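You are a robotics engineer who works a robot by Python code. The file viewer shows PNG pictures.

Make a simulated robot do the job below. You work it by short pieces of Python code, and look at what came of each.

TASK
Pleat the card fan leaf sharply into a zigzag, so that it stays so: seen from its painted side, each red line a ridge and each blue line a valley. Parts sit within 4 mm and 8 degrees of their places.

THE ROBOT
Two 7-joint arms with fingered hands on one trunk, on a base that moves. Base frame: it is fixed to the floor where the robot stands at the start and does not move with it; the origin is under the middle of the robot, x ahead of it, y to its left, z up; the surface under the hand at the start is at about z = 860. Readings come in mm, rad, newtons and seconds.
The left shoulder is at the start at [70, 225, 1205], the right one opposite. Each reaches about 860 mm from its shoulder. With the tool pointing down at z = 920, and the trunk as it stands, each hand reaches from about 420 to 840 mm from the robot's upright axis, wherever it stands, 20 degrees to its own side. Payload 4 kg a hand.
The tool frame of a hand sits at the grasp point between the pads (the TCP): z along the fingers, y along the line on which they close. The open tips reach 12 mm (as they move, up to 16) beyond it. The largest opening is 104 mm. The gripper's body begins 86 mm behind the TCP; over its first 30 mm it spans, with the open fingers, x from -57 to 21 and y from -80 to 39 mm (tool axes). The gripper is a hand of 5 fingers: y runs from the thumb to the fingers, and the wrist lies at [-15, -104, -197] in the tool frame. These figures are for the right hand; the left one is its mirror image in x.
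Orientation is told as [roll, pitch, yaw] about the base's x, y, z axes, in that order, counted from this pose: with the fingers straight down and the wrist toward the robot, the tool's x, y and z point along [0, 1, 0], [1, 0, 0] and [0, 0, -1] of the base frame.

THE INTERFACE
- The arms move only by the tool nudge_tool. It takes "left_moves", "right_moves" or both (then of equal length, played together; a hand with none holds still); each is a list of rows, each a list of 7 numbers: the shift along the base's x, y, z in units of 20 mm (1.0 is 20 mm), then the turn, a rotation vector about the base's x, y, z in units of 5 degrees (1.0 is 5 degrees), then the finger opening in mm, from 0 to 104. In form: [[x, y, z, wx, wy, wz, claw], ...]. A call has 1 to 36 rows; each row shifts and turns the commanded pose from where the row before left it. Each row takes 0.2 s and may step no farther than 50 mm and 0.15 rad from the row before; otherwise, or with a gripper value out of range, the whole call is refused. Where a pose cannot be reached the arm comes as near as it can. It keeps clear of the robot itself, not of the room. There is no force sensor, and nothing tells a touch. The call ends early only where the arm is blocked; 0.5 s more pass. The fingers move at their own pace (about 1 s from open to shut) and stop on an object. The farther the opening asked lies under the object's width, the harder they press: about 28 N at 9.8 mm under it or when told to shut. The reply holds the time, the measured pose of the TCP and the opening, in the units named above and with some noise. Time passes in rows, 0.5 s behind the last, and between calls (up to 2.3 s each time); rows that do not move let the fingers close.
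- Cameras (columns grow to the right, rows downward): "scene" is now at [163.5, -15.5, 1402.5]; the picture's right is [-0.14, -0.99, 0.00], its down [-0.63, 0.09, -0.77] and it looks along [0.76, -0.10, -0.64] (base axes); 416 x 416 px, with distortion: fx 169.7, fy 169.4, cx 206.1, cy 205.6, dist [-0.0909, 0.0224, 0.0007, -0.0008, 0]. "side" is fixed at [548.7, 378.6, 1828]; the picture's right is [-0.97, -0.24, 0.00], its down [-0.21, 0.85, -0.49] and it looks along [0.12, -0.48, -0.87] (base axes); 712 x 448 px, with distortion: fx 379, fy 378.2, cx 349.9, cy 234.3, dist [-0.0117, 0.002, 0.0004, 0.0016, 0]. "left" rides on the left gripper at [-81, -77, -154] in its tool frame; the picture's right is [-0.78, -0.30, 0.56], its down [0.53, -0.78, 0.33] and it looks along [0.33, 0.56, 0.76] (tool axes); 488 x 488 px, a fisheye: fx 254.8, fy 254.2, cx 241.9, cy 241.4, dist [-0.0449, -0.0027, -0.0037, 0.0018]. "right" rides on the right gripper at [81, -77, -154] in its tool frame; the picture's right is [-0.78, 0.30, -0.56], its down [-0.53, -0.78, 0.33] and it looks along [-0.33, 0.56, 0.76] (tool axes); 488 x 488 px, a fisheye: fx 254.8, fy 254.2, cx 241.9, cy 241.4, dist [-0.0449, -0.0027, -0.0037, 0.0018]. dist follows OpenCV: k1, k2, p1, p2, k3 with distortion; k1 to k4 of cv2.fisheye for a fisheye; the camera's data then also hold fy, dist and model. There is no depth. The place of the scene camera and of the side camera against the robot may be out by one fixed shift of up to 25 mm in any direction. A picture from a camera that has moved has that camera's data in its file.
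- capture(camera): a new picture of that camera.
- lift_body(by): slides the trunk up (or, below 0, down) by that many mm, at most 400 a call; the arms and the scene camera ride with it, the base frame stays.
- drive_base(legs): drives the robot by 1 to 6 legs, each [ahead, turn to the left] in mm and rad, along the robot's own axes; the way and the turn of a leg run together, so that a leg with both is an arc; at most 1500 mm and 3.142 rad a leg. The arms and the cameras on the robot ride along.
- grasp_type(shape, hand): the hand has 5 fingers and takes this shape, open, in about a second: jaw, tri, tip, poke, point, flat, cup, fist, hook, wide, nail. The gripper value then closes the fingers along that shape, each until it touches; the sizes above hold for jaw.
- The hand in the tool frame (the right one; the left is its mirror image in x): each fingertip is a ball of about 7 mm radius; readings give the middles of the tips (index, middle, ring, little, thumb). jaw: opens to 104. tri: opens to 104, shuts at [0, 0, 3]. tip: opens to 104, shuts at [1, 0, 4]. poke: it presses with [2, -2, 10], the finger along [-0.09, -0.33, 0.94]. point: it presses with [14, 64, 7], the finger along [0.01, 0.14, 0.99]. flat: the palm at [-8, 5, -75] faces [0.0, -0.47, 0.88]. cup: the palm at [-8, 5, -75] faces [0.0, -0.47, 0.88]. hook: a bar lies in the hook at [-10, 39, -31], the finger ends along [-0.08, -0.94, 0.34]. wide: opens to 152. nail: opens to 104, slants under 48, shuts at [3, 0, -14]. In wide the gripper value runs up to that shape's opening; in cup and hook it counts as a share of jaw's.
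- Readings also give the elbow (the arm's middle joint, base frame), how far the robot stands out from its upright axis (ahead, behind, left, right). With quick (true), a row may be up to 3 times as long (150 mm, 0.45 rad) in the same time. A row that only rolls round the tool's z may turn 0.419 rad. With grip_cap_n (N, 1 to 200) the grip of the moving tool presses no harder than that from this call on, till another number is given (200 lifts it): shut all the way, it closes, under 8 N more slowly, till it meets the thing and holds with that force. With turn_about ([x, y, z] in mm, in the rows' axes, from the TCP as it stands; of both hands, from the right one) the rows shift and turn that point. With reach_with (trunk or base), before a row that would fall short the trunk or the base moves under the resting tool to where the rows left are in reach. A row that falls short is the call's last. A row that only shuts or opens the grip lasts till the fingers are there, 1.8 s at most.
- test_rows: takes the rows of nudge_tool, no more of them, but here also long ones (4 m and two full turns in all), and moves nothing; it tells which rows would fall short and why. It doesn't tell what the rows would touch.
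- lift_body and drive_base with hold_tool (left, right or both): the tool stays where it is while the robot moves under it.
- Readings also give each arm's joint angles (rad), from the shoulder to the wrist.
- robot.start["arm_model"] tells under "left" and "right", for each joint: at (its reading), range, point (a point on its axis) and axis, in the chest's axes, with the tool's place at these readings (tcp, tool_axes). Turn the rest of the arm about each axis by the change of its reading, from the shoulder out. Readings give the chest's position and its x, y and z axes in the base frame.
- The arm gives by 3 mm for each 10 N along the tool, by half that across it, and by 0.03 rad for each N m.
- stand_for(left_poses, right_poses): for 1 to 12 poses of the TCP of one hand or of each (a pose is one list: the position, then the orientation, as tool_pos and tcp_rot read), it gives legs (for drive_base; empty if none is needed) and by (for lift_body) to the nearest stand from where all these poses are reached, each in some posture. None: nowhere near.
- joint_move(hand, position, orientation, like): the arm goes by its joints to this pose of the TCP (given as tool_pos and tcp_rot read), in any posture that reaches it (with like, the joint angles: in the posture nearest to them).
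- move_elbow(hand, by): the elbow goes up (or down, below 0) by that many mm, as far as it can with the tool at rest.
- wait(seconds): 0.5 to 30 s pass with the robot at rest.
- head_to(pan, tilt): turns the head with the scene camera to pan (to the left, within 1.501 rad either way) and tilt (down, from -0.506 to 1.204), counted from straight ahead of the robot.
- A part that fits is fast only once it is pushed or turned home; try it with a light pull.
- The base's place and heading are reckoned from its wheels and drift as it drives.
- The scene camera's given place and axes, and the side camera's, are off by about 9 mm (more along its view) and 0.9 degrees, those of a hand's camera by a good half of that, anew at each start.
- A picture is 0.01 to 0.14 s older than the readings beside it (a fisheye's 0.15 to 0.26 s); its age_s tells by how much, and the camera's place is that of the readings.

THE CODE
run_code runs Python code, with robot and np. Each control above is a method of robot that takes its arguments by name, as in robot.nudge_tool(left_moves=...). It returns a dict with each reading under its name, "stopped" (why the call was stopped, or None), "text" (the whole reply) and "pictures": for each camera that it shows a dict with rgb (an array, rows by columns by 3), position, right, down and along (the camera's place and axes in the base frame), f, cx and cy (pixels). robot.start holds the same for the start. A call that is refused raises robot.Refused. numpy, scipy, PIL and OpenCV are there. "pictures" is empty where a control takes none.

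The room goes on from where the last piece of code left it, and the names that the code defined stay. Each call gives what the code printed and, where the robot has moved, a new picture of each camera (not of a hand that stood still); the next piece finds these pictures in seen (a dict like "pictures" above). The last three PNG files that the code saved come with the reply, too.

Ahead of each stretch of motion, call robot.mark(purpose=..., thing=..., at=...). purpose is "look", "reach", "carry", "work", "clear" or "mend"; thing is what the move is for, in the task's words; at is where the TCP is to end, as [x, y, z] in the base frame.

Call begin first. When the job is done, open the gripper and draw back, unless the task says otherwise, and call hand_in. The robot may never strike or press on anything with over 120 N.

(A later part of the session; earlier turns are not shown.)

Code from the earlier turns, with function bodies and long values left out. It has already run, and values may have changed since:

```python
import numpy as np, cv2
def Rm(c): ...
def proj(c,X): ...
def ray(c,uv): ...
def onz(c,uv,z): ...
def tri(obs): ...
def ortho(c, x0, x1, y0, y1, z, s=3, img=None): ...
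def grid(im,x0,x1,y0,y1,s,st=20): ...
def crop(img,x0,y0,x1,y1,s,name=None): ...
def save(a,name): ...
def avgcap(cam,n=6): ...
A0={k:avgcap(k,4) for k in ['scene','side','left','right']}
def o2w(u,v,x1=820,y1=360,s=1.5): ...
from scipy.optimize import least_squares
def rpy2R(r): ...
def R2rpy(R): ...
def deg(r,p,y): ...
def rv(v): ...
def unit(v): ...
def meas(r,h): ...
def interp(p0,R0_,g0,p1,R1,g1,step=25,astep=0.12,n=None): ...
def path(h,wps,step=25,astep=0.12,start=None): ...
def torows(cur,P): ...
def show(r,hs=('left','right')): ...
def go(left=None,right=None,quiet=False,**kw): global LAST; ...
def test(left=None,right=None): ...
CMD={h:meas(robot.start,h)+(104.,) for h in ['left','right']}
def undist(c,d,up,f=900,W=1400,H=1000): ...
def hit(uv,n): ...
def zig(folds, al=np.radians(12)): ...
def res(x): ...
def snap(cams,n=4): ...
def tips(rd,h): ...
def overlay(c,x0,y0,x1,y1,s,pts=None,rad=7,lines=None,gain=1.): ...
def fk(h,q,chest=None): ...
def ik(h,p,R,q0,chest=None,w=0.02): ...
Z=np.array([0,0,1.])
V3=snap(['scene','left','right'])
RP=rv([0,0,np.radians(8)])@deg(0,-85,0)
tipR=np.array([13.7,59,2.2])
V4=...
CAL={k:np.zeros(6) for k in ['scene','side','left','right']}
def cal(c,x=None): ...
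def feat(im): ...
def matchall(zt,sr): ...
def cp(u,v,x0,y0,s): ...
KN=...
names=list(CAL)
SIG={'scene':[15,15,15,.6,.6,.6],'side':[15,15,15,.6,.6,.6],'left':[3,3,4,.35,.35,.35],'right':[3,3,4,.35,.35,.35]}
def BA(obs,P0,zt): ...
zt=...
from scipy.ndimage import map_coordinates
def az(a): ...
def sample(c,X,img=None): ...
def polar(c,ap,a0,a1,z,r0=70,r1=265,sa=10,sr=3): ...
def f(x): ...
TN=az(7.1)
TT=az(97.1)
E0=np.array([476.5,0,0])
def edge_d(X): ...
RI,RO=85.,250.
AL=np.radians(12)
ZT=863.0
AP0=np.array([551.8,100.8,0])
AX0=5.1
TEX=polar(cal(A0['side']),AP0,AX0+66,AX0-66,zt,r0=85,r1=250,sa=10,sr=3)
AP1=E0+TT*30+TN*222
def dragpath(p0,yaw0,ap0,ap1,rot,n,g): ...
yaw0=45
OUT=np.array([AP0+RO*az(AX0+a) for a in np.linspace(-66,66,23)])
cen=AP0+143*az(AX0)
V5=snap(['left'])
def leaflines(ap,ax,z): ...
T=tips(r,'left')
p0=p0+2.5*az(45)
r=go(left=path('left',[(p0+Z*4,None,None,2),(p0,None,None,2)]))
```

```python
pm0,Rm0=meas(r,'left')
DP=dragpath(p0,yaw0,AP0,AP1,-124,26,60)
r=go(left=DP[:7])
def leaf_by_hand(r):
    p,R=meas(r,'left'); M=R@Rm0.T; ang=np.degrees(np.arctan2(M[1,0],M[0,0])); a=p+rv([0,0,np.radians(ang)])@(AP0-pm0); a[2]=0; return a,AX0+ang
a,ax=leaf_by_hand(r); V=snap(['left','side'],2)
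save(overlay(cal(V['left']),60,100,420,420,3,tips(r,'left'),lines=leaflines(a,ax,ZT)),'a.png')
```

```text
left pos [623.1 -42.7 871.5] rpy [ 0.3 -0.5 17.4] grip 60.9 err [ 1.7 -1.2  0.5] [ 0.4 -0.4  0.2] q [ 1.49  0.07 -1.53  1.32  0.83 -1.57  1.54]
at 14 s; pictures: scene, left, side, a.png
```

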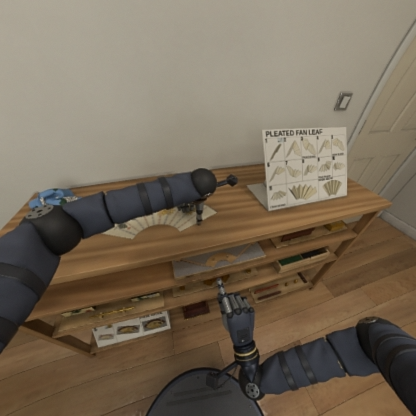

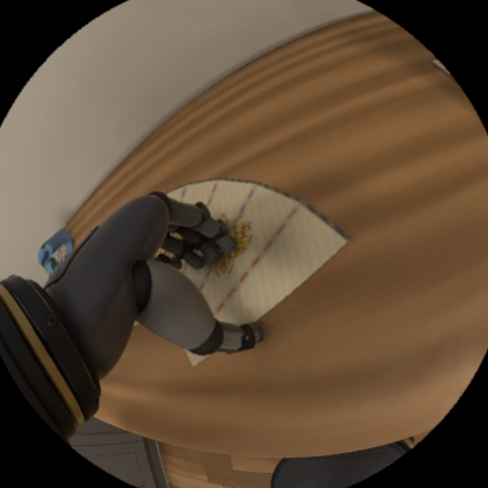

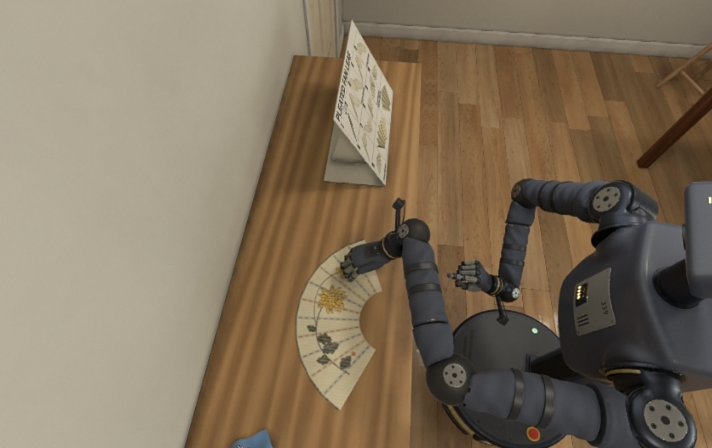

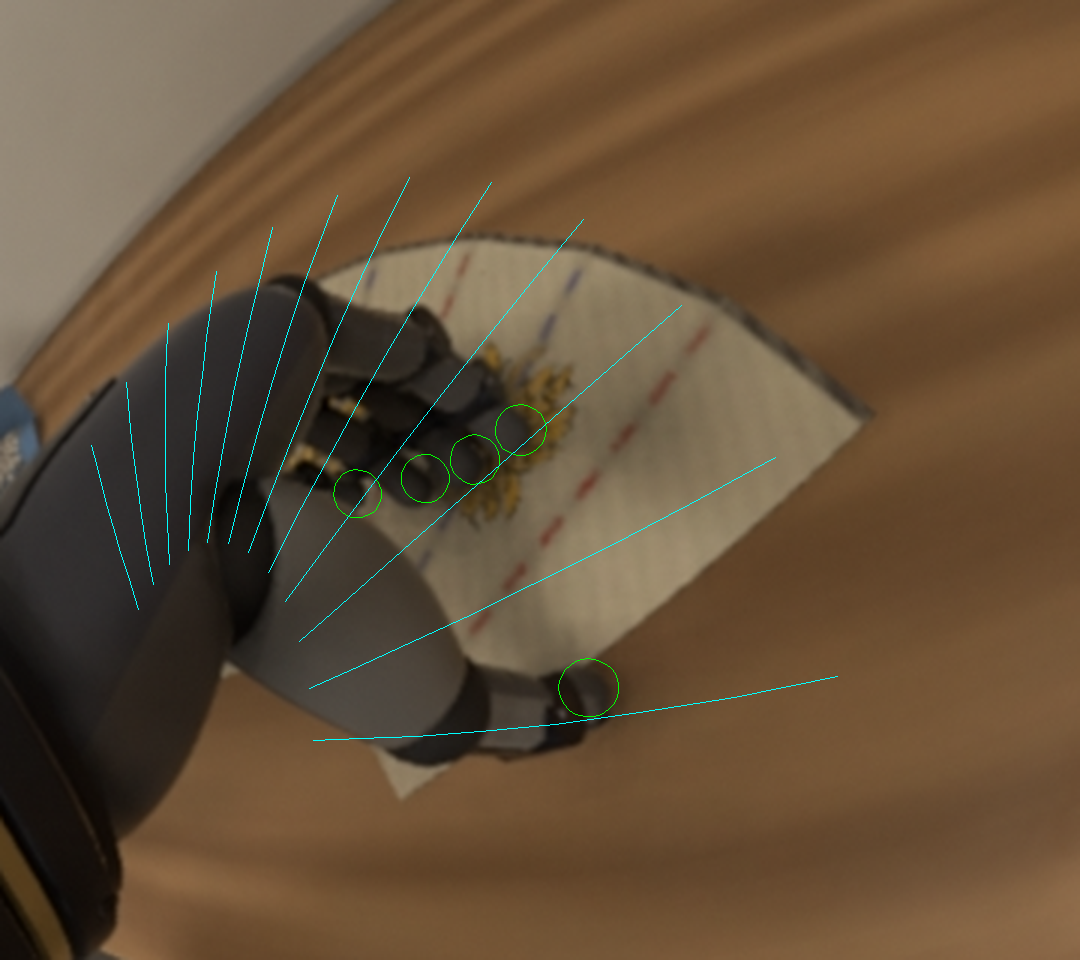

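```python
print(r['left_fingertips'],'\n',np.round(tips(r,'left'),1))
def fitflat(cs,ap,ax,z=None,k0=0,k1=11):
    z=ZT if z is None else z
    A=np.arange(66,-66,-.1); Rr=np.arange(250,85,-1/3)
    sel=(slice(12,-12,6),slice(k0*120+5,k1*120-5,4))
    A=A[sel[1]]; Rr=Rr[sel[0]]; 
    def ft(im): g=np.log(im.astype(np.float32)+10); g=g[...,2]*.6+g[...,1]*.4; return g
    for sg_ in [3,1.5,.7]:
        T=ft(TEX); T=(cv2.GaussianBlur(T,(0,0),sg_*6)-cv2.GaussianBlur(T,(0,0),60))[sel]
        def f(x):
            out=[]
            for c in cs:
                X=np.stack([x[0]+Rr[:,None]*np.cos(np.radians(A+x[2])),x[1]+Rr[:,None]*np.sin(np.radians(A+x[2])),np.full((len(Rr),len(A)),z)],-1)
                I=ft(sample(c,X)); I=cv2.GaussianBlur(I,(0,0),sg_*1.2)-cv2.GaussianBlur(I,(0,0),12); out.append((I-T).ravel())
            return np.concatenate(out)
        o=least_squares(f,[ap[0],ap[1],ax],loss='cauchy',f_scale=.05,diff_step=None,x_scale=[1,1,.3],jac=lambda x:np.stack([(f(x+e)-f(x-e))/(2*e.sum()) for e in np.diag([.5,.5,.15])],1))
        ap=np.r_[o.x[:2],0]; ax=o.x[2]
    return ap,ax
cs=cal(V['side'])
K=onz(cs,[(340.5,409),(375,349),(381,291)],ZT); print(K)
d=unit(K[0]-K[1]); ap=K[1]-d*85; ax=np.degrees(np.arctan2(d[1],d[0]))-66
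ap,ax=fitflat([cs],ap,ax,k1=9); print(ap,ax)
save(overlay(cs,270,220,420,430,5,lines=leaflines(ap,ax,ZT)),'a.png')
```

```text
[[-5.7, 36.7, 4.4], [11.0, 37.3, 4.3], [26.5, 38.8, 0.1], [43.3, 39.7, -11.5], [-0.3, -37.5, 3.0]] 
 [[659.8 -37.1 867.4]
 [655.4 -21.  867.6]
 [652.2  -5.8 871.8]
 [647.9  10.4 883.5]
 [587.4 -54.2 868.2]]
[[599.40896791 320.14783041 863.        ]
 [548.57642072 167.91783648 863.        ]
 [563.18532044  15.46364336 863.        ]]
[520.73325316  88.38373248   0.        ] 4.987364139513123
at 14 s; pictures: a.png
```

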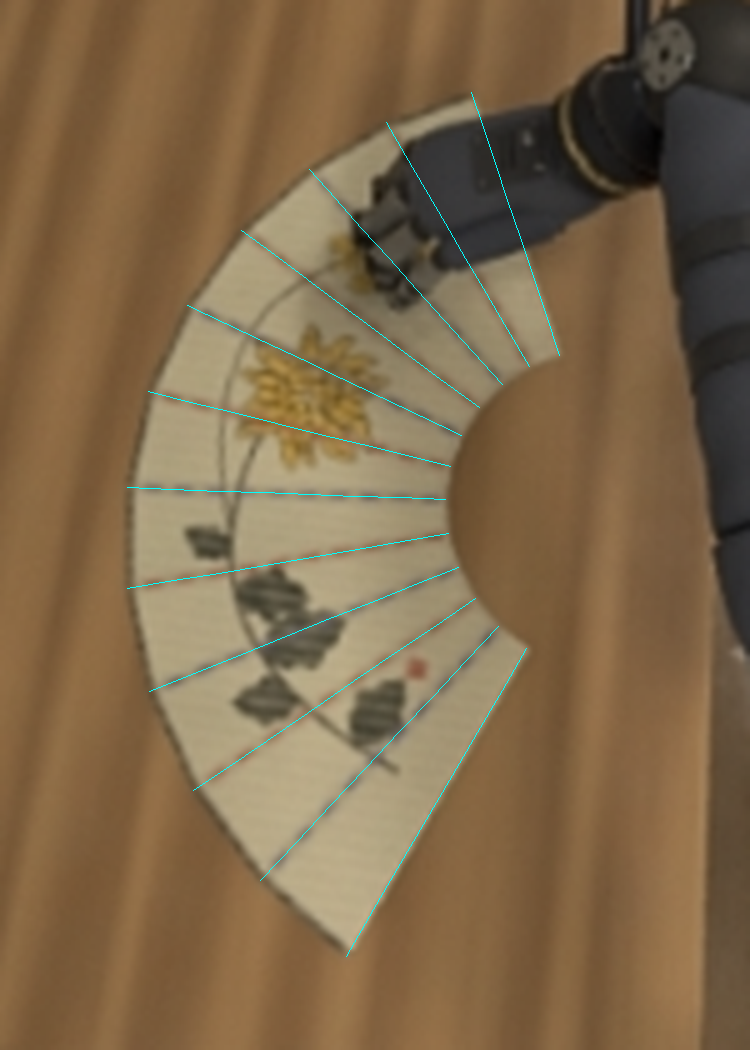

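```python
cl=cal(V['left'])
for z in [860,862,864]:
    W=onz(cl,[cp(875,412,60,100,3),cp(401,799,60,100,3)],z); print(z,np.round(W,1),np.linalg.norm(W[0]-W[1]))
c5=cal(V5['left'])
for z in [860,862,864]:
    W=onz(c5,[cp(1123,909,60,100,4),cp(453,997,60,100,4)],z); print(z,np.round(W,1),np.linalg.norm(W[0]-W[1]))
print(r['text'])
crop(V['left']['rgb'],170,190,370,380,7,'a.png')
crop(V['scene']['rgb'] if 'scene' in V else seen['scene']['rgb'],160,170,240,245,12,'b.png')
```

```text
860 [[ 638.2 -129.7  860. ]
 [ 559.7   16.2  860. ]] 165.64825502119356
862 [[ 637.3 -129.9  862. ]
 [ 559.8   14.1  862. ]] 163.60074277456962
864 [[ 636.5 -130.1  864. ]
 [ 560.    12.1  864. ]] 161.55323052794577
860 [[ 673.5 -117.7  860. ]
 [ 590.5   27.7  860. ]] 167.33848151248415
862 [[ 673.5 -118.1  862. ]
 [ 591.5   25.6  862. ]] 165.44178683260932
864 [[ 673.6 -118.5  864. ]
 [ 592.5   23.5  864. ]] 163.5450921527345
time_s: 14.4
left_tool_pos: [623.1, -42.7, 871.5]
left_tcp_rot: [0.005, -0.008, 0.304]
left_grip_width: 60.9
left_shape: jaw
left_fingertips: [[-5.7, 36.7, 4.4], [11.0, 37.3, 4.3], [26.5, 38.8, 0.1], [43.3, 39.7, -11.5], [-0.3, -37.5, 3.0]]
left_joint angles: [1.487, 0.066, -1.527, 1.316, 0.827, -1.574, 1.543]
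left_elbow: [400.8, 225.8, 1062.8]
right_tool_pos: [380.9, -103.2, 777.5]
right_tcp_rot: [-0.005, -1.486, 0.143]
right_grip_width: 0.0
right_shape: point
right_fingertips: [[13.7, 59.0, 2.2], [-9.5, -7.0, -56.6], [-24.6, -10.7, -63.3], [-36.9, -10.7, -66.5], [17.9, 31.5, -27.2]]
right_joint angles: [0.459, 0.668, -1.817, 1.82, -1.78, -1.742, 2.019]
right_elbow: [184.2, -414.2, 845.2]
left joints allow a turn about the tool's z of: [2.269, -0.873]
trunk travel left (down, up): [-590.0, 350.0]
robot x, y, heading: [2.2, 0.8, -0.003]
stands out: [687.0, 270.0, 308.0, 485.0]
chest position: [-1.0, -0.1, 1091.9]
chest axes: [[1.0, 0.0, 0.0002], [0.0, 1.0, -0.0002], [-0.0002, 0.0002, 1.0]]
head pan, tilt: [-0.136, 0.693]
at 14 s; pictures: a.png, b.png
```

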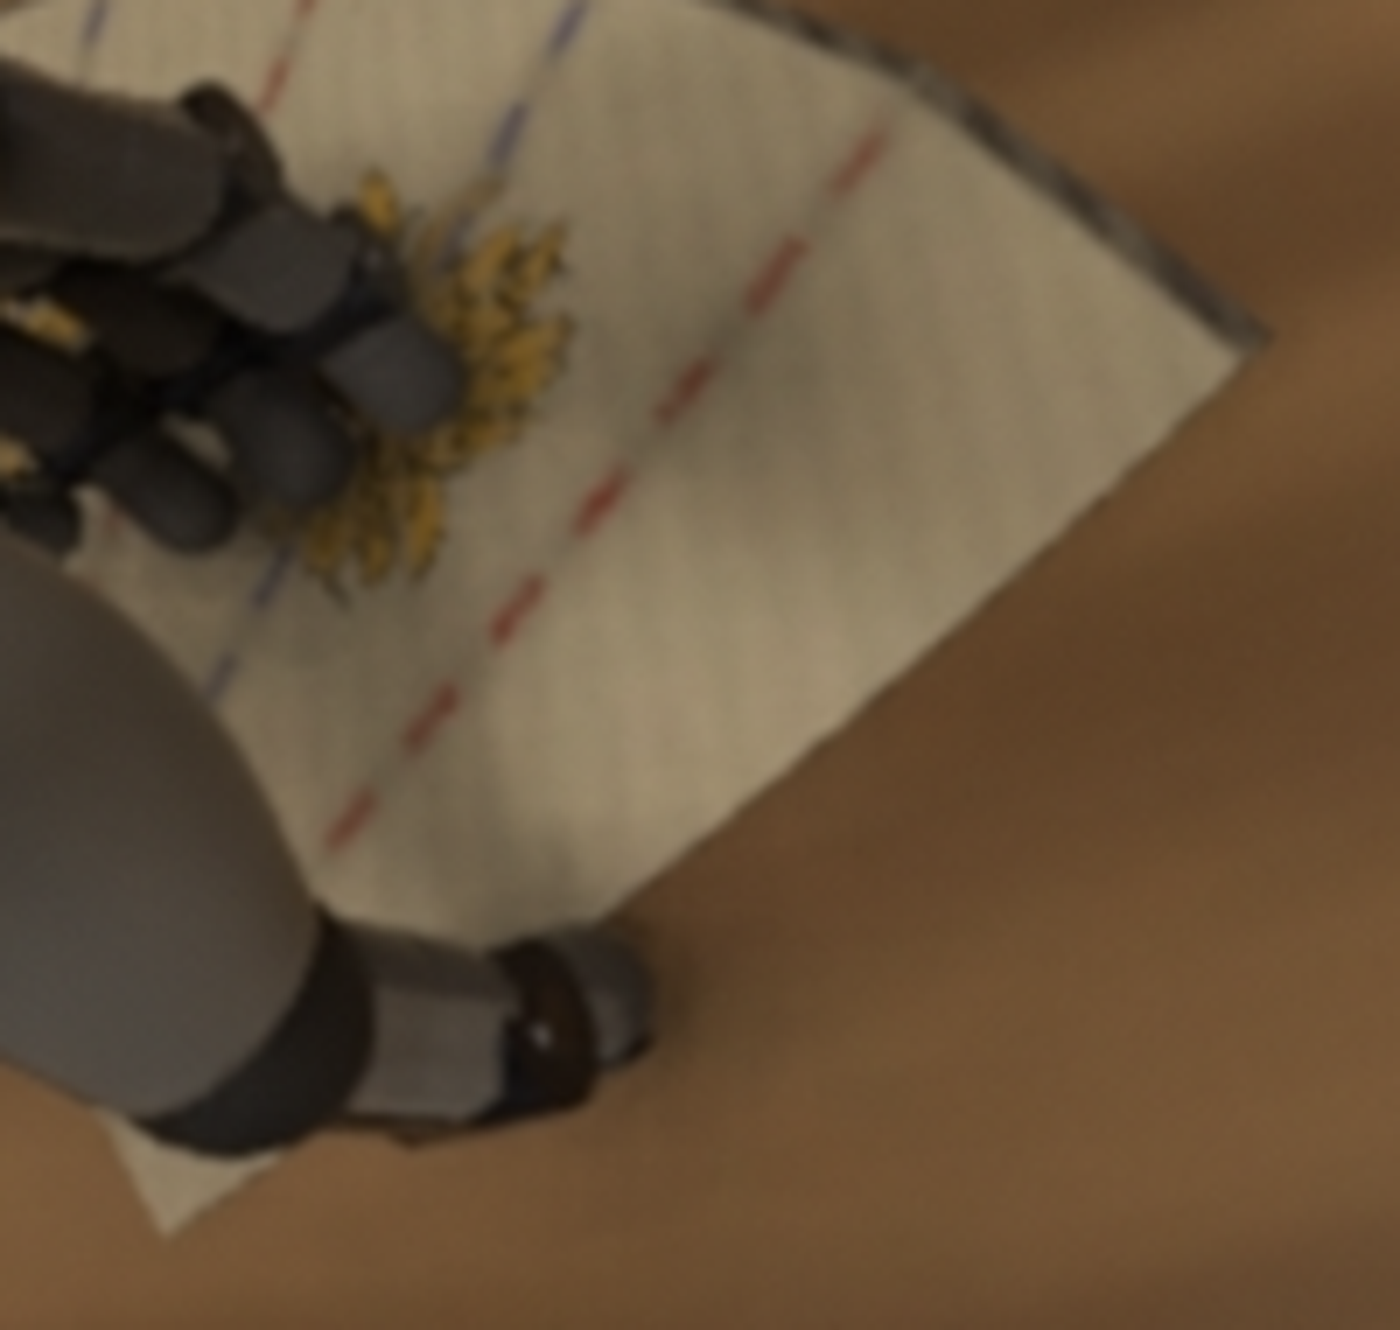

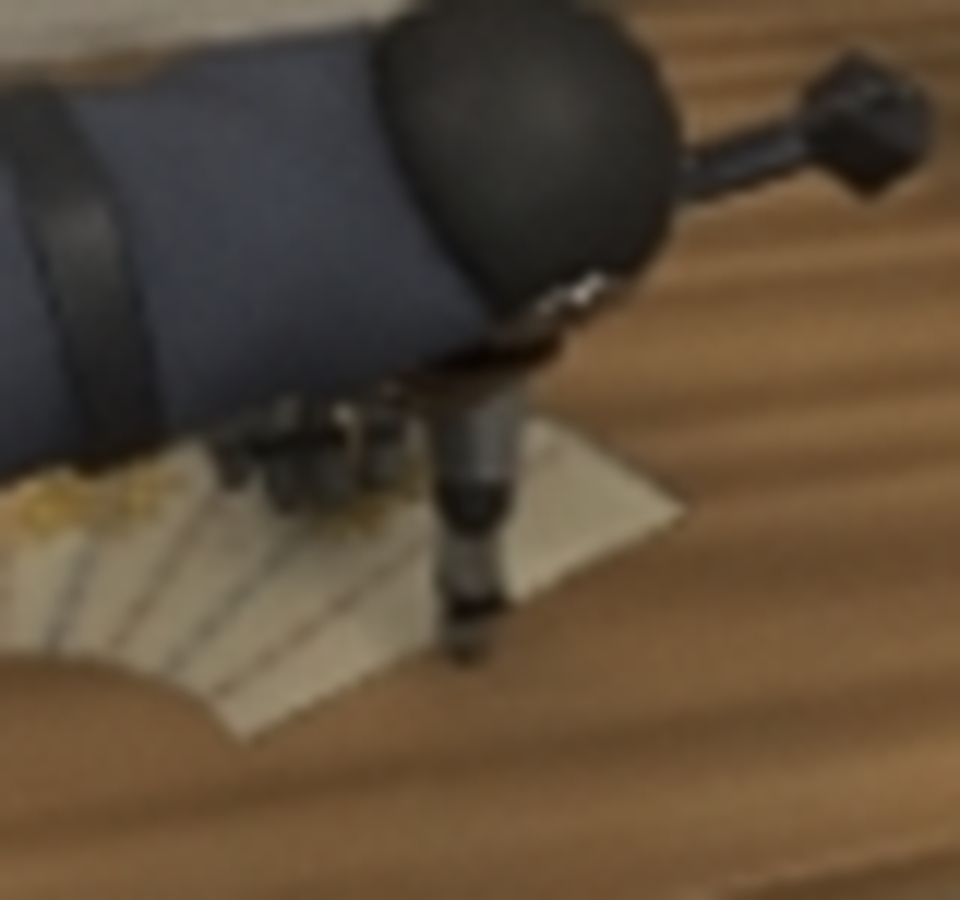

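```python
APn,AXn=ap.copy(),ax
def body2w(b,ap,ax): return ap+rv([0,0,np.radians(ax)])@np.array([b[0],b[1],0.])
# quasi-static friction line for a body-fixed pivot
G=np.array([[r_*np.cos(np.radians(a)),r_*np.sin(np.radians(a)),w*(0.5 if abs(a)==66 else 1)] for a in np.arange(-66,67,12) for r_,w in ((85,.42),(250,.58))])
for pv in [(160,141),(150,137),(170,145)]:
    d=G[:,:2]-pv; v=np.c_[d[:,1],-d[:,0]]; v/=np.linalg.norm(v,axis=1)[:,None]; F=(v*G[:,2:]).sum(0); M=(G[:,2]*(G[:,0]*v[:,1]-G[:,1]*v[:,0])).sum()
    aa=np.arange(-66,0,.5); e=[abs(249*np.cos(np.radians(a))*F[1]-249*np.sin(np.radians(a))*F[0]-M) for a in aa]; a=aa[np.argmin(e)]
    print(pv,'push at',a,'force dir',np.degrees(np.arctan2(F[1],F[0]))%360,'normal',180+a)
PV=body2w((160,141),APn,AXn); aP=AXn-36
tipM=np.array([2.6,37,4.3])
def pullpose(rot,out=0,dz=0):
    M=rv([0,0,np.radians(rot)]); q=PV+M@(APn+(248.6+2.5+out)*az(aP)-PV)+Z*(866.5+dz)
    R=M@rv([0,0,np.radians(aP)])@deg(0,5,0); return q-R@tipM,R,60
up=(CMD['left'][0]+Z*14,None,None,1)
P1=path('left',[up,pullpose(0,10,16),pullpose(0,8,0)+(2,)],step=25,astep=.14)
P2=[pullpose(0,2)]+[pullpose(-a) for a in np.arange(2.5,45.1,2.5)]
print(test(left=P1+P2))
```

```text
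(160, 141) push at -40.0 force dir 175.11433795165962 normal 140.0
(150, 137) push at -40.0 force dir 179.36169930134733 normal 140.0
(170, 145) push at -39.5 force dir 170.66383792666844 normal 140.5
every row is in reach
left fingertips at the last pose, as now bent (base frame): [[507.0, -9.0, 867.0], [524.0, -5.0, 867.0], [539.0, -2.0, 871.0], [556.0, -1.0, 882.0], [495.0, 65.0, 874.0]]
at 14 s; pictures: scene, side
```

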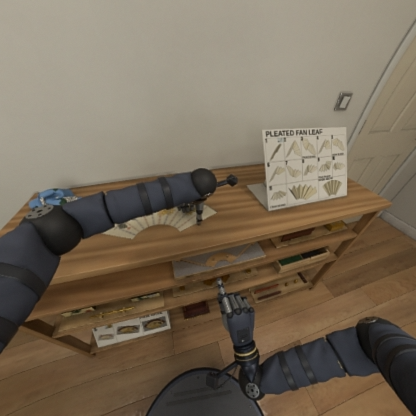

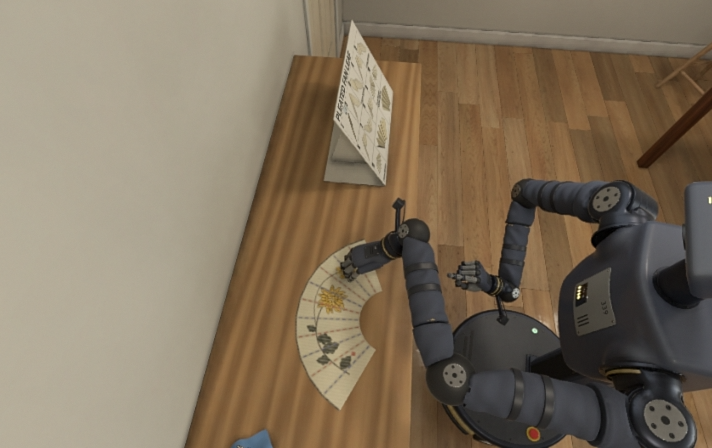

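```python
PV=body2w((175,148),APn,AXn)
P1=path('left',[up,pullpose(0,10,16),pullpose(0,8,0)+(2,)],step=25,astep=.14)
robot.mark(purpose='mend',thing='card fan leaf: fingertips behind its outer edge',at=list(P1[-1][0]))
r=go(left=P1)
P2=[pullpose(0,2)]+[pullpose(-a) for a in np.arange(2.5,15.1,2.5)]
robot.mark(purpose='carry',thing='card fan leaf: draw its end over the table edge',at=list(P2[-1][0]))
r=go(left=P2); V=snap(['left','side'],2)
M=rv([0,0,np.radians(-15)]); ap=PV+M@(APn-PV); ax=AXn-15; print('expected',ap,ax)
ap,ax=fitflat([cal(V['side'])],ap,ax,k1=7); print(ap,ax)
save(np.hstack([overlay(cal(V['left']),100,140,420,420,3,tips(r,'left'),lines=leaflines(ap,ax,ZT)),overlay(cal(V['side']),270,220,440,430,4,lines=leaflines(ap,ax,ZT))]),'a.png')
```

```text
left pos [710.1 -28.7 875.8] rpy [ -0.1   5.1 -31.1] grip 60.5 err [-0.1 -0.2  1.8] [ 0.   0.1 -0.1] q [ 1.46  0.04 -1.35  0.78  1.23 -1.09  0.2 ]
left pos [632.2 -18.9 875.1] rpy [  0.1   4.8 -46. ] grip 61.0 err [0.9 1.6 1.1] [-0.1 -0.2 -0. ] q [ 1.42  0.27 -1.37  1.26  1.29 -1.13  0.18]
expected [484.13742636 135.71775832   0.        ] -10.012635860486878
[486.32077386 136.88593147   0.        ] -7.636541344448823
at 19 s; pictures: scene, left, side, a.png
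```

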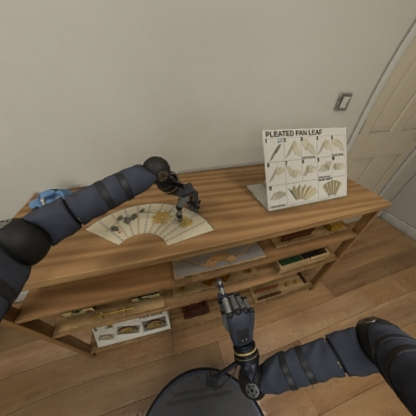

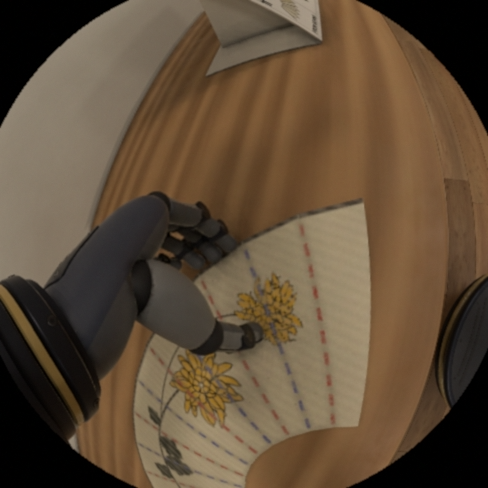

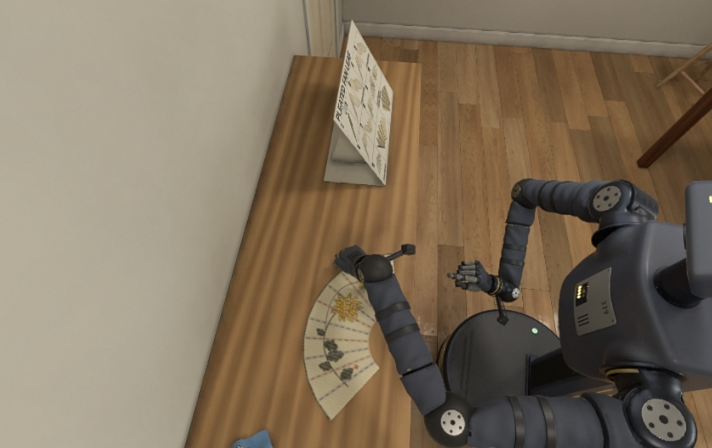

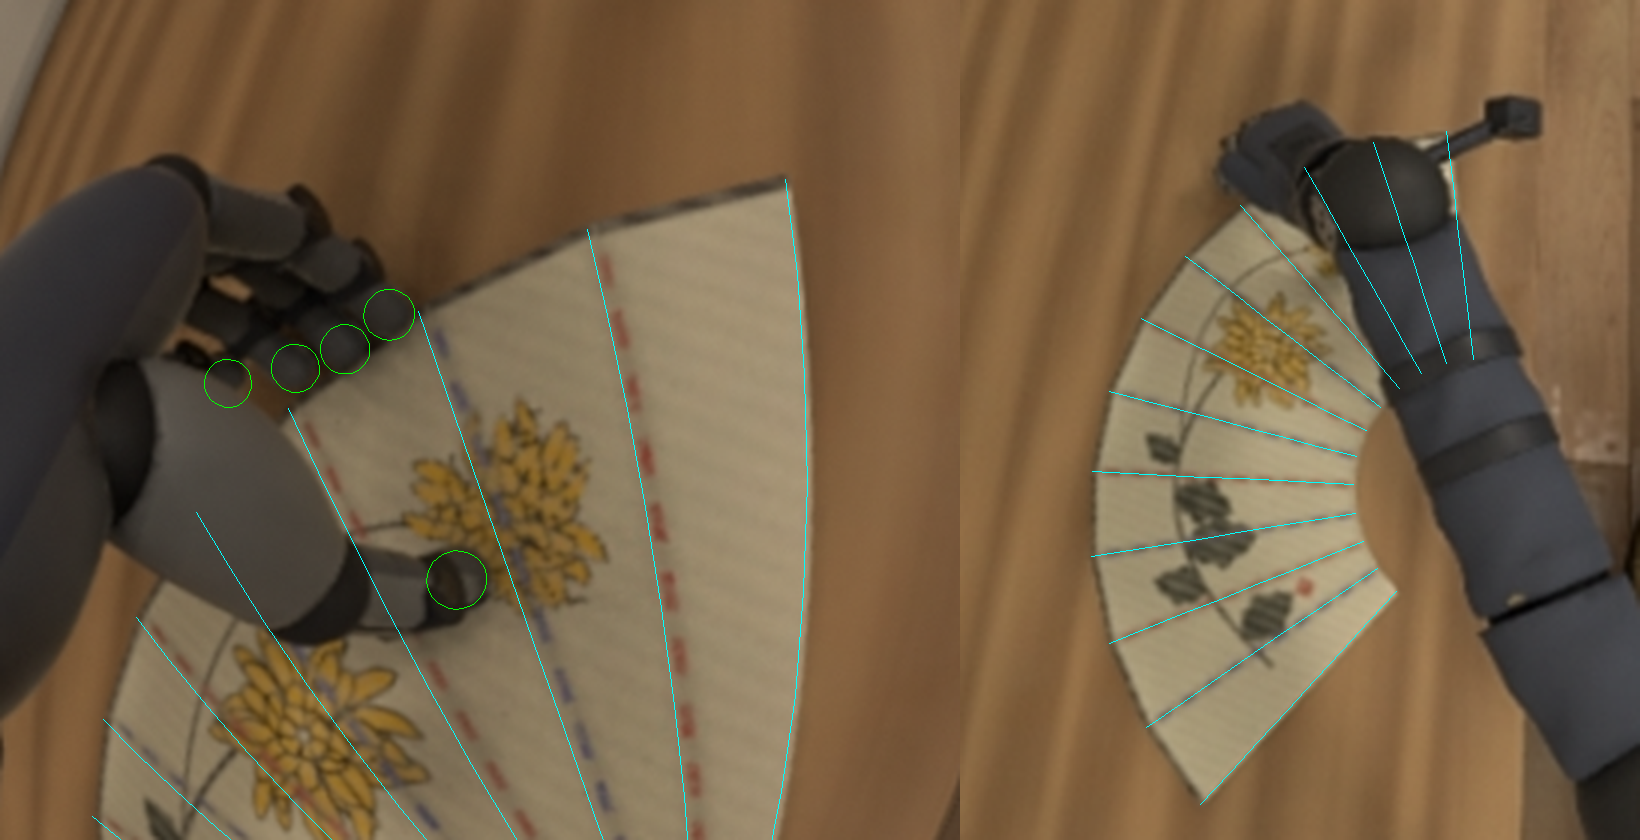

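```python
APn,AXn=ap.copy(),ax
PV=body2w((192,162),APn,AXn); c0=CMD['left']
def about(c,pv,a):
    M=rv([0,0,np.radians(a)]); return pv+M@(c[0]-pv),M@c[1],c[2]
P2=[about(c0,PV,-a) for a in np.linspace(2.5,32.5,13)]
M=rv([0,0,np.radians(-32.5)]); ap=PV+M@(APn-PV); ax=AXn-32.5; print('expected',ap,ax,edge_d(ap),edge_d(ap+250*az(ax-54)),edge_d(P2[-1][0]+P2[-1][1]@tipM))
robot.mark(purpose='carry',thing='card fan leaf: draw its end over the table edge',at=list(P2[-1][0]))
r=go(left=P2); V=snap(['left','side','scene','right'],2)
ap,ax=fitflat([cal(V['side'])],ap,ax,k1=5); print(ap,ax)
save(np.hstack([overlay(cal(V['left']),100,140,420,488,3,tips(r,'left'),lines=leaflines(ap,ax,ZT)),overlay(cal(V['side']),280,187,450,448,4,lines=leaflines(ap,ax,ZT))]),'a.png')
```

```text
expected [446.93282291 271.8492398    0.        ] -40.13654134444882 4.26051335344748 -44.45446971657822 21.04252736867726
left pos [485.6  60.9 875.6] rpy [  0.3   4.8 -78.6] grip 60.7 err [ 0.9 -0.3  1.6] [-0.2 -0.3 -0.1] q [ 1.34  0.68 -1.32  1.85  1.56 -1.17 -0.26]
[454.01452245 276.26240083   0.        ] -39.587606335129
at 22 s; pictures: scene, left, side, a.png
```

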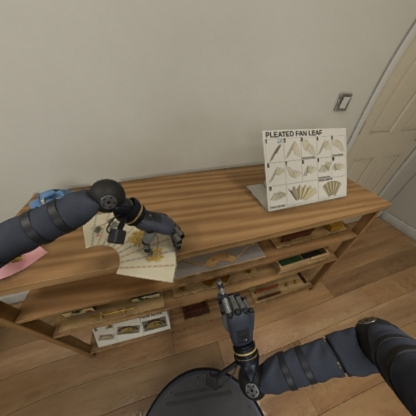

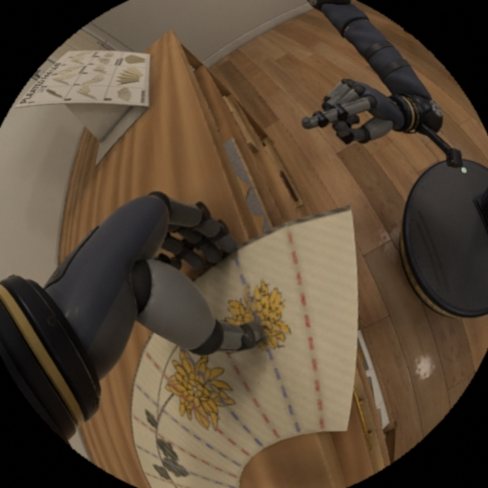

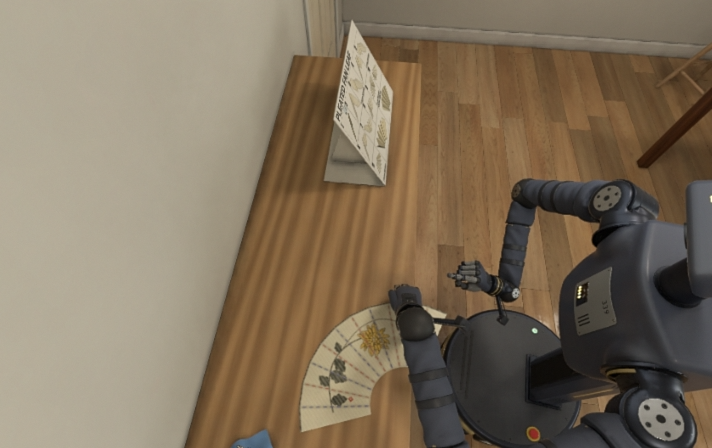

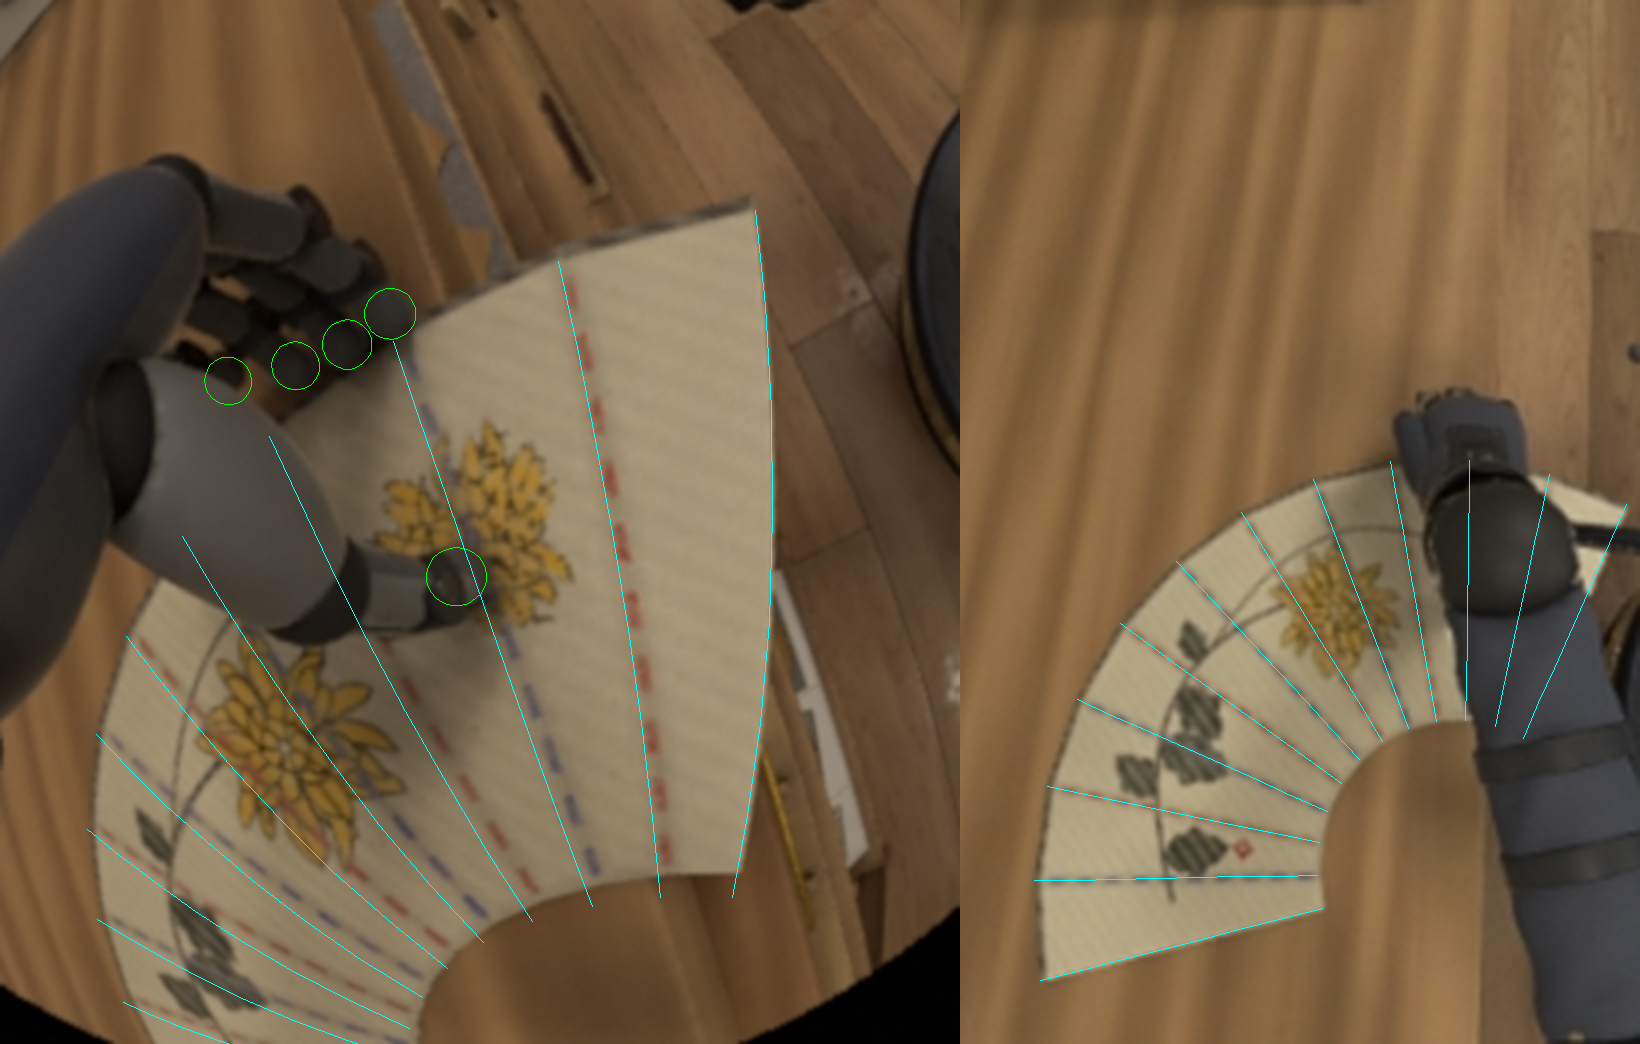

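```python
V8=V
lib3=r'''
def model(ap,R,folds,kref=1):
    # folds[k-1] for crease k=1..10 (deg, + = ridge). R: frame of panel kref (x = its edge kref-1, z = painted normal). returns edge directions e0..e11, normals n1..n11
    E=[None]*12; N=[None]*12
    E[kref-1]=R[:,0]; N[kref]=R[:,2]
    for k in range(kref,12):
        E[k]=rv(-N[k]*AL)@E[k-1]
        if k<11: N[k+1]=rv(E[k]*np.radians(folds[k-1]))@N[k]
    for k in range(kref-1,0,-1):
        N[k]=rv(-E[k]*np.radians(folds[k-1]))@N[k+1]; E[k-1]=rv(N[k]*AL)@E[k]
    return np.array(ap,float),np.array(E),np.array(N[1:])
def flatmodel(ap,ax,z): return model([ap[0],ap[1],z],rv([0,0,np.radians(ax+66)]),np.zeros(10))
def vert(M,k,r): return M[0]+M[1][k]*r
def mlines(M): return [[vert(M,k,RI),vert(M,k,RO)] for k in range(12)]+[[vert(M,k,RO) for k in range(12)],[vert(M,k,RI) for k in range(12)]]
def segs():
    S_=[]
    for k in range(11):
        S_.append(('o',(k,RO),(k+1,RO),.1,.5)); S_.append(('o',(k,RO),(k+1,RO),.5,.9)); S_.append(('i',(k,RI),(k+1,RI),.1,.9))
    for k in range(12):
        for t in np.arange(.04,.9,.23): S_.append(('f' if k in (0,11) else 'c',(k,RI),(k,RO),t,t+.23))
    return S_
SEG=segs()
def occluded(M,c,X):
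    o=c['position']; d=X-o; out=np.zeros(len(X),bool)
    for k in range(11):
        n=M[2][k]; den=d@n; t=((M[0]-o)@n)/np.where(abs(den)<1e-9,1e-9,den); Pp=o+d*t[:,None]-M[0]
        ab=np.linalg.lstsq(np.stack([M[1][k],M[1][k+1]],1),Pp.T,rcond=None)[0]
        out|=(t>0)&(t<1-2/np.linalg.norm(d,axis=1))&(ab[0]>0)&(ab[1]>0)&(ab.sum(0)>RI)&(ab.sum(0)<RO)
    return out
def measure(c,M,sr=5):
    out=[]; img=c['rgb'].astype(float); off=np.arange(-sr-2,sr+2.01,.25)
    for sg in SEG:
        ty,a,b,t0,t1=sg; A=vert(M,*a); B=vert(M,*b); X=A+np.linspace(t0,t1,14)[:,None]*(B-A)
        if occluded(M,c,X).any(): continue
        uv=proj(c,X); H,W=img.shape[:2]
        if uv.min()<8 or uv[:,0].max()>W-8 or uv[:,1].max()>H-8: continue
        if c['model']=='fisheye' and np.hypot(*(uv-[242,241]).T).max()>245: continue
        d=uv[-1]-uv[0]
        if np.linalg.norm(d)<3: continue
        n=np.array([-d[1],d[0]])/np.linalg.norm(d)
        if ty!='c':
            k=min(a[0],10); inside=proj(c,M[0]+(M[1][k]+M[1][k+1])/2*170)
            if ty=='f': inside=proj(c,X.mean(0)+M[1][1 if a[0]==0 else 10]*10-M[1][a[0]]*10)
            if n@(inside-uv.mean(0))>0: n=-n
        Q=uv[:,None]+off[None,:,None]*n
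        I=np.stack([map_coordinates(img[...,j],[Q[...,1],Q[...,0]],order=1,mode='nearest') for j in range(3)],-1)
        ch=(I[...,0]-I[...,2])/(I.sum(-1)+1)
        if (ch<.045).mean()>(.03 if ty=='c' else .3): continue
        I=I.mean(0); g=I[:,1]/I[:,0]
        if ty=='c':
            if g.min()<.80 and np.median(g)<.86: continue
            p=np.log(I[:,1]+I[:,0]*.3); s=np.convolve(p,np.r_[[.5/4]*4,[0]*4,[-1/5]*5,[0]*4,[.5/4]*4],'same'); s[:10]=0; s[-10:]=0; j=s.argmax()
            if s[j]<.035 or j<=10 or j>=len(s)-11: continue
            o_=off[j]+.25*.5*(s[j-1]-s[j+1])/(s[j-1]-2*s[j]+s[j+1])
        else:
            s=-np.convolve(g,np.r_[[1]*4,0,[-1]*4],'same')/4; s[:8]=0; s[-8:]=0; j=s.argmax()
            if s[j]<.04 or j<=8 or j>=len(s)-9 or g[j+8]>g[j-8]-.1 or g[j+8]>.85: continue
            o_=off[j]+.25*.5*(s[j-1]-s[j+1])/(s[j-1]-2*s[j]+s[j+1])
        out.append((a,b,(t0+t1)/2,(uv[6]+uv[7])/2+n*o_,n,ty))
    return out
def mres(c,M,ms):
    if not ms: return np.zeros(0)
    X=np.array([vert(M,*m[0])*(1-m[2])+vert(M,*m[1])*m[2] for m in ms])
    return ((proj(c,X)-np.array([m[3] for m in ms]))*np.array([m[4] for m in ms])).sum(1)
'''
open('lib3.py','w').write(lib3); exec(lib3)
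SETS=[[A0['side'],A0['scene'],A0['left'],A0['right'],V3['scene'],V3['left'],V4['left'],V5['left']],[V8['side'],V8['scene'],V8['left']]]
LP=[np.r_[AP0[:2],AX0],np.array([454,273,-39.6])]
r8=r
KN2=KN+[(V8['left'],tips(r8,'right')[0],np.array([308.5,122.5]),1.5)]
zt=862.5; nv=sum(len(s) for s in SETS); DV=np.zeros((nv,6))
for sr in [6,4,3]:
    MS=[]; i=0
    for s_,lp in zip(SETS,LP):
        for c in s_: MS.append(measure(cal(c,CAL[c['name']]+DV[i]),flatmodel(lp,lp[2],zt),sr)); i+=1
    def f(x):
        C={k:x[6*i:6*i+6] for i,k in enumerate(names)}; out=[]; i=0; dv=x[31:].reshape(-1,6)
        for j,s_ in enumerate(SETS):
            lp=x[25+3*j:28+3*j]; M=flatmodel(lp,lp[2],x[24])
            for c in s_: out.append(mres(cal(c,C[c['name']]+dv[i]),M,MS[i])/.7); out.append(dv[i]/([.01]*3+[.001]*3 if c['name']=='side' else [.9,.9,.9,.12,.12,.12])); i+=1
        for c,X,uv,sg_ in KN2: out.append((proj(cal(c,C[c['name']]),X)-uv)/sg_)
        for k in names: out.append(C[k]/SIG[k])
        return np.concatenate(out)
    o=least_squares(f,np.r_[np.concatenate([CAL[k] for k in names]),zt,LP[0],LP[1],DV.ravel()],loss='soft_l1',x_scale='jac',max_nfev=15)
    for i,k in enumerate(names): CAL[k]=o.x[6*i:6*i+6]
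    zt=o.x[24]; LP=[o.x[25:28],o.x[28:31]]; DV=o.x[31:].reshape(-1,6)
    print(np.sqrt(np.mean(o.fun**2)),zt,LP,[len(m) for m in MS])
print({k:np.round(v,2) for k,v in CAL.items()}); print(np.round(DV,1)); print(np.round(o.fun[-24-2*len(KN2):-24],1))
M=flatmodel(LP[1],LP[1][2],zt); EL=[[E0+TT*t+Z*zt for t in (-100,400)]]
save(np.hstack([overlay(cal(V['left']),100,70,420,488,3,np.r_[tips(r,'left'),tips(r,'right')],lines=mlines(M)+EL),overlay(cal(V['side']),280,239,480,448,6,tips(r,'right'),lines=mlines(M)+EL)[:,:700]]),'a.png')
crop(V8['left']['rgb'],290,65,430,160,9,'b.png')
```

```text
1.3200595949364973 861.6975273509972 [array([549.49595127,  97.98754813,   5.71391085]), array([449.62753353, 273.10426531, -38.92321208])] [77, 77, 74, 73, 76, 73, 62, 38, 61, 38, 48]
0.571793266490932 861.5761443120554 [array([549.50520597,  97.92042785,   5.73385863]), array([449.55632713, 273.07825649, -38.86972379])] [77, 77, 76, 71, 77, 73, 54, 30, 61, 39, 44]
0.45095537762118604 861.5703231944948 [array([549.52905469,  97.89264829,   5.74177182]), array([449.51500877, 273.02988623, -38.8699369 ])] [77, 77, 76, 73, 77, 73, 48, 31, 61, 41, 38]
{'scene': array([ 7.44, -1.07,  6.66, -0.53,  0.03,  0.35]), 'side': array([-3.59, -0.59,  4.27,  0.49,  0.43,  0.1 ]), 'left': array([ 2.74,  0.32, -1.5 ,  0.31, -0.57,  0.18]), 'right': array([ 0.86, -0.33, -4.19, -0.26,  0.2 , -0.46])}
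[[ 0.   0.  -0.   0.  -0.   0. ]
 [ 0.1 -0.2  0.1 -0.  -0.   0. ]
 [-0.6 -0.2  0.2  0.   0.1  0.1]
 [ 0.7 -0.5 -0.4 -0.1 -0.  -0. ]
 [-0.  -0.2 -0.  -0.  -0.   0. ]
 [ 0.6 -0.   0.1  0.1 -0.2  0.1]
 [ 0.6  0.8  0.4  0.  -0.   0. ]
 [ 1.2  0.3 -0.1 -0.2 -0.1 -0.2]
 [-0.  -0.   0.  -0.   0.  -0. ]
 [-0.1  0.  -0.   0.   0.  -0. ]
 [ 0.5  0.6 -0.8  0.2  0.  -0. ]]
[-0.1  0.  -0.4 -0.8 -0.5 -1.1 -1.2 -0.1 -0.4  0.9 -0.3 -0.6 -0.4  0.4  0.8 -0.2 -0.8  0.5  1.3  0.4 -0.1 -1.   0.1  1.4  0.2  0.3 -0.3  0.1]
at 22 s; pictures: a.png, b.png
```

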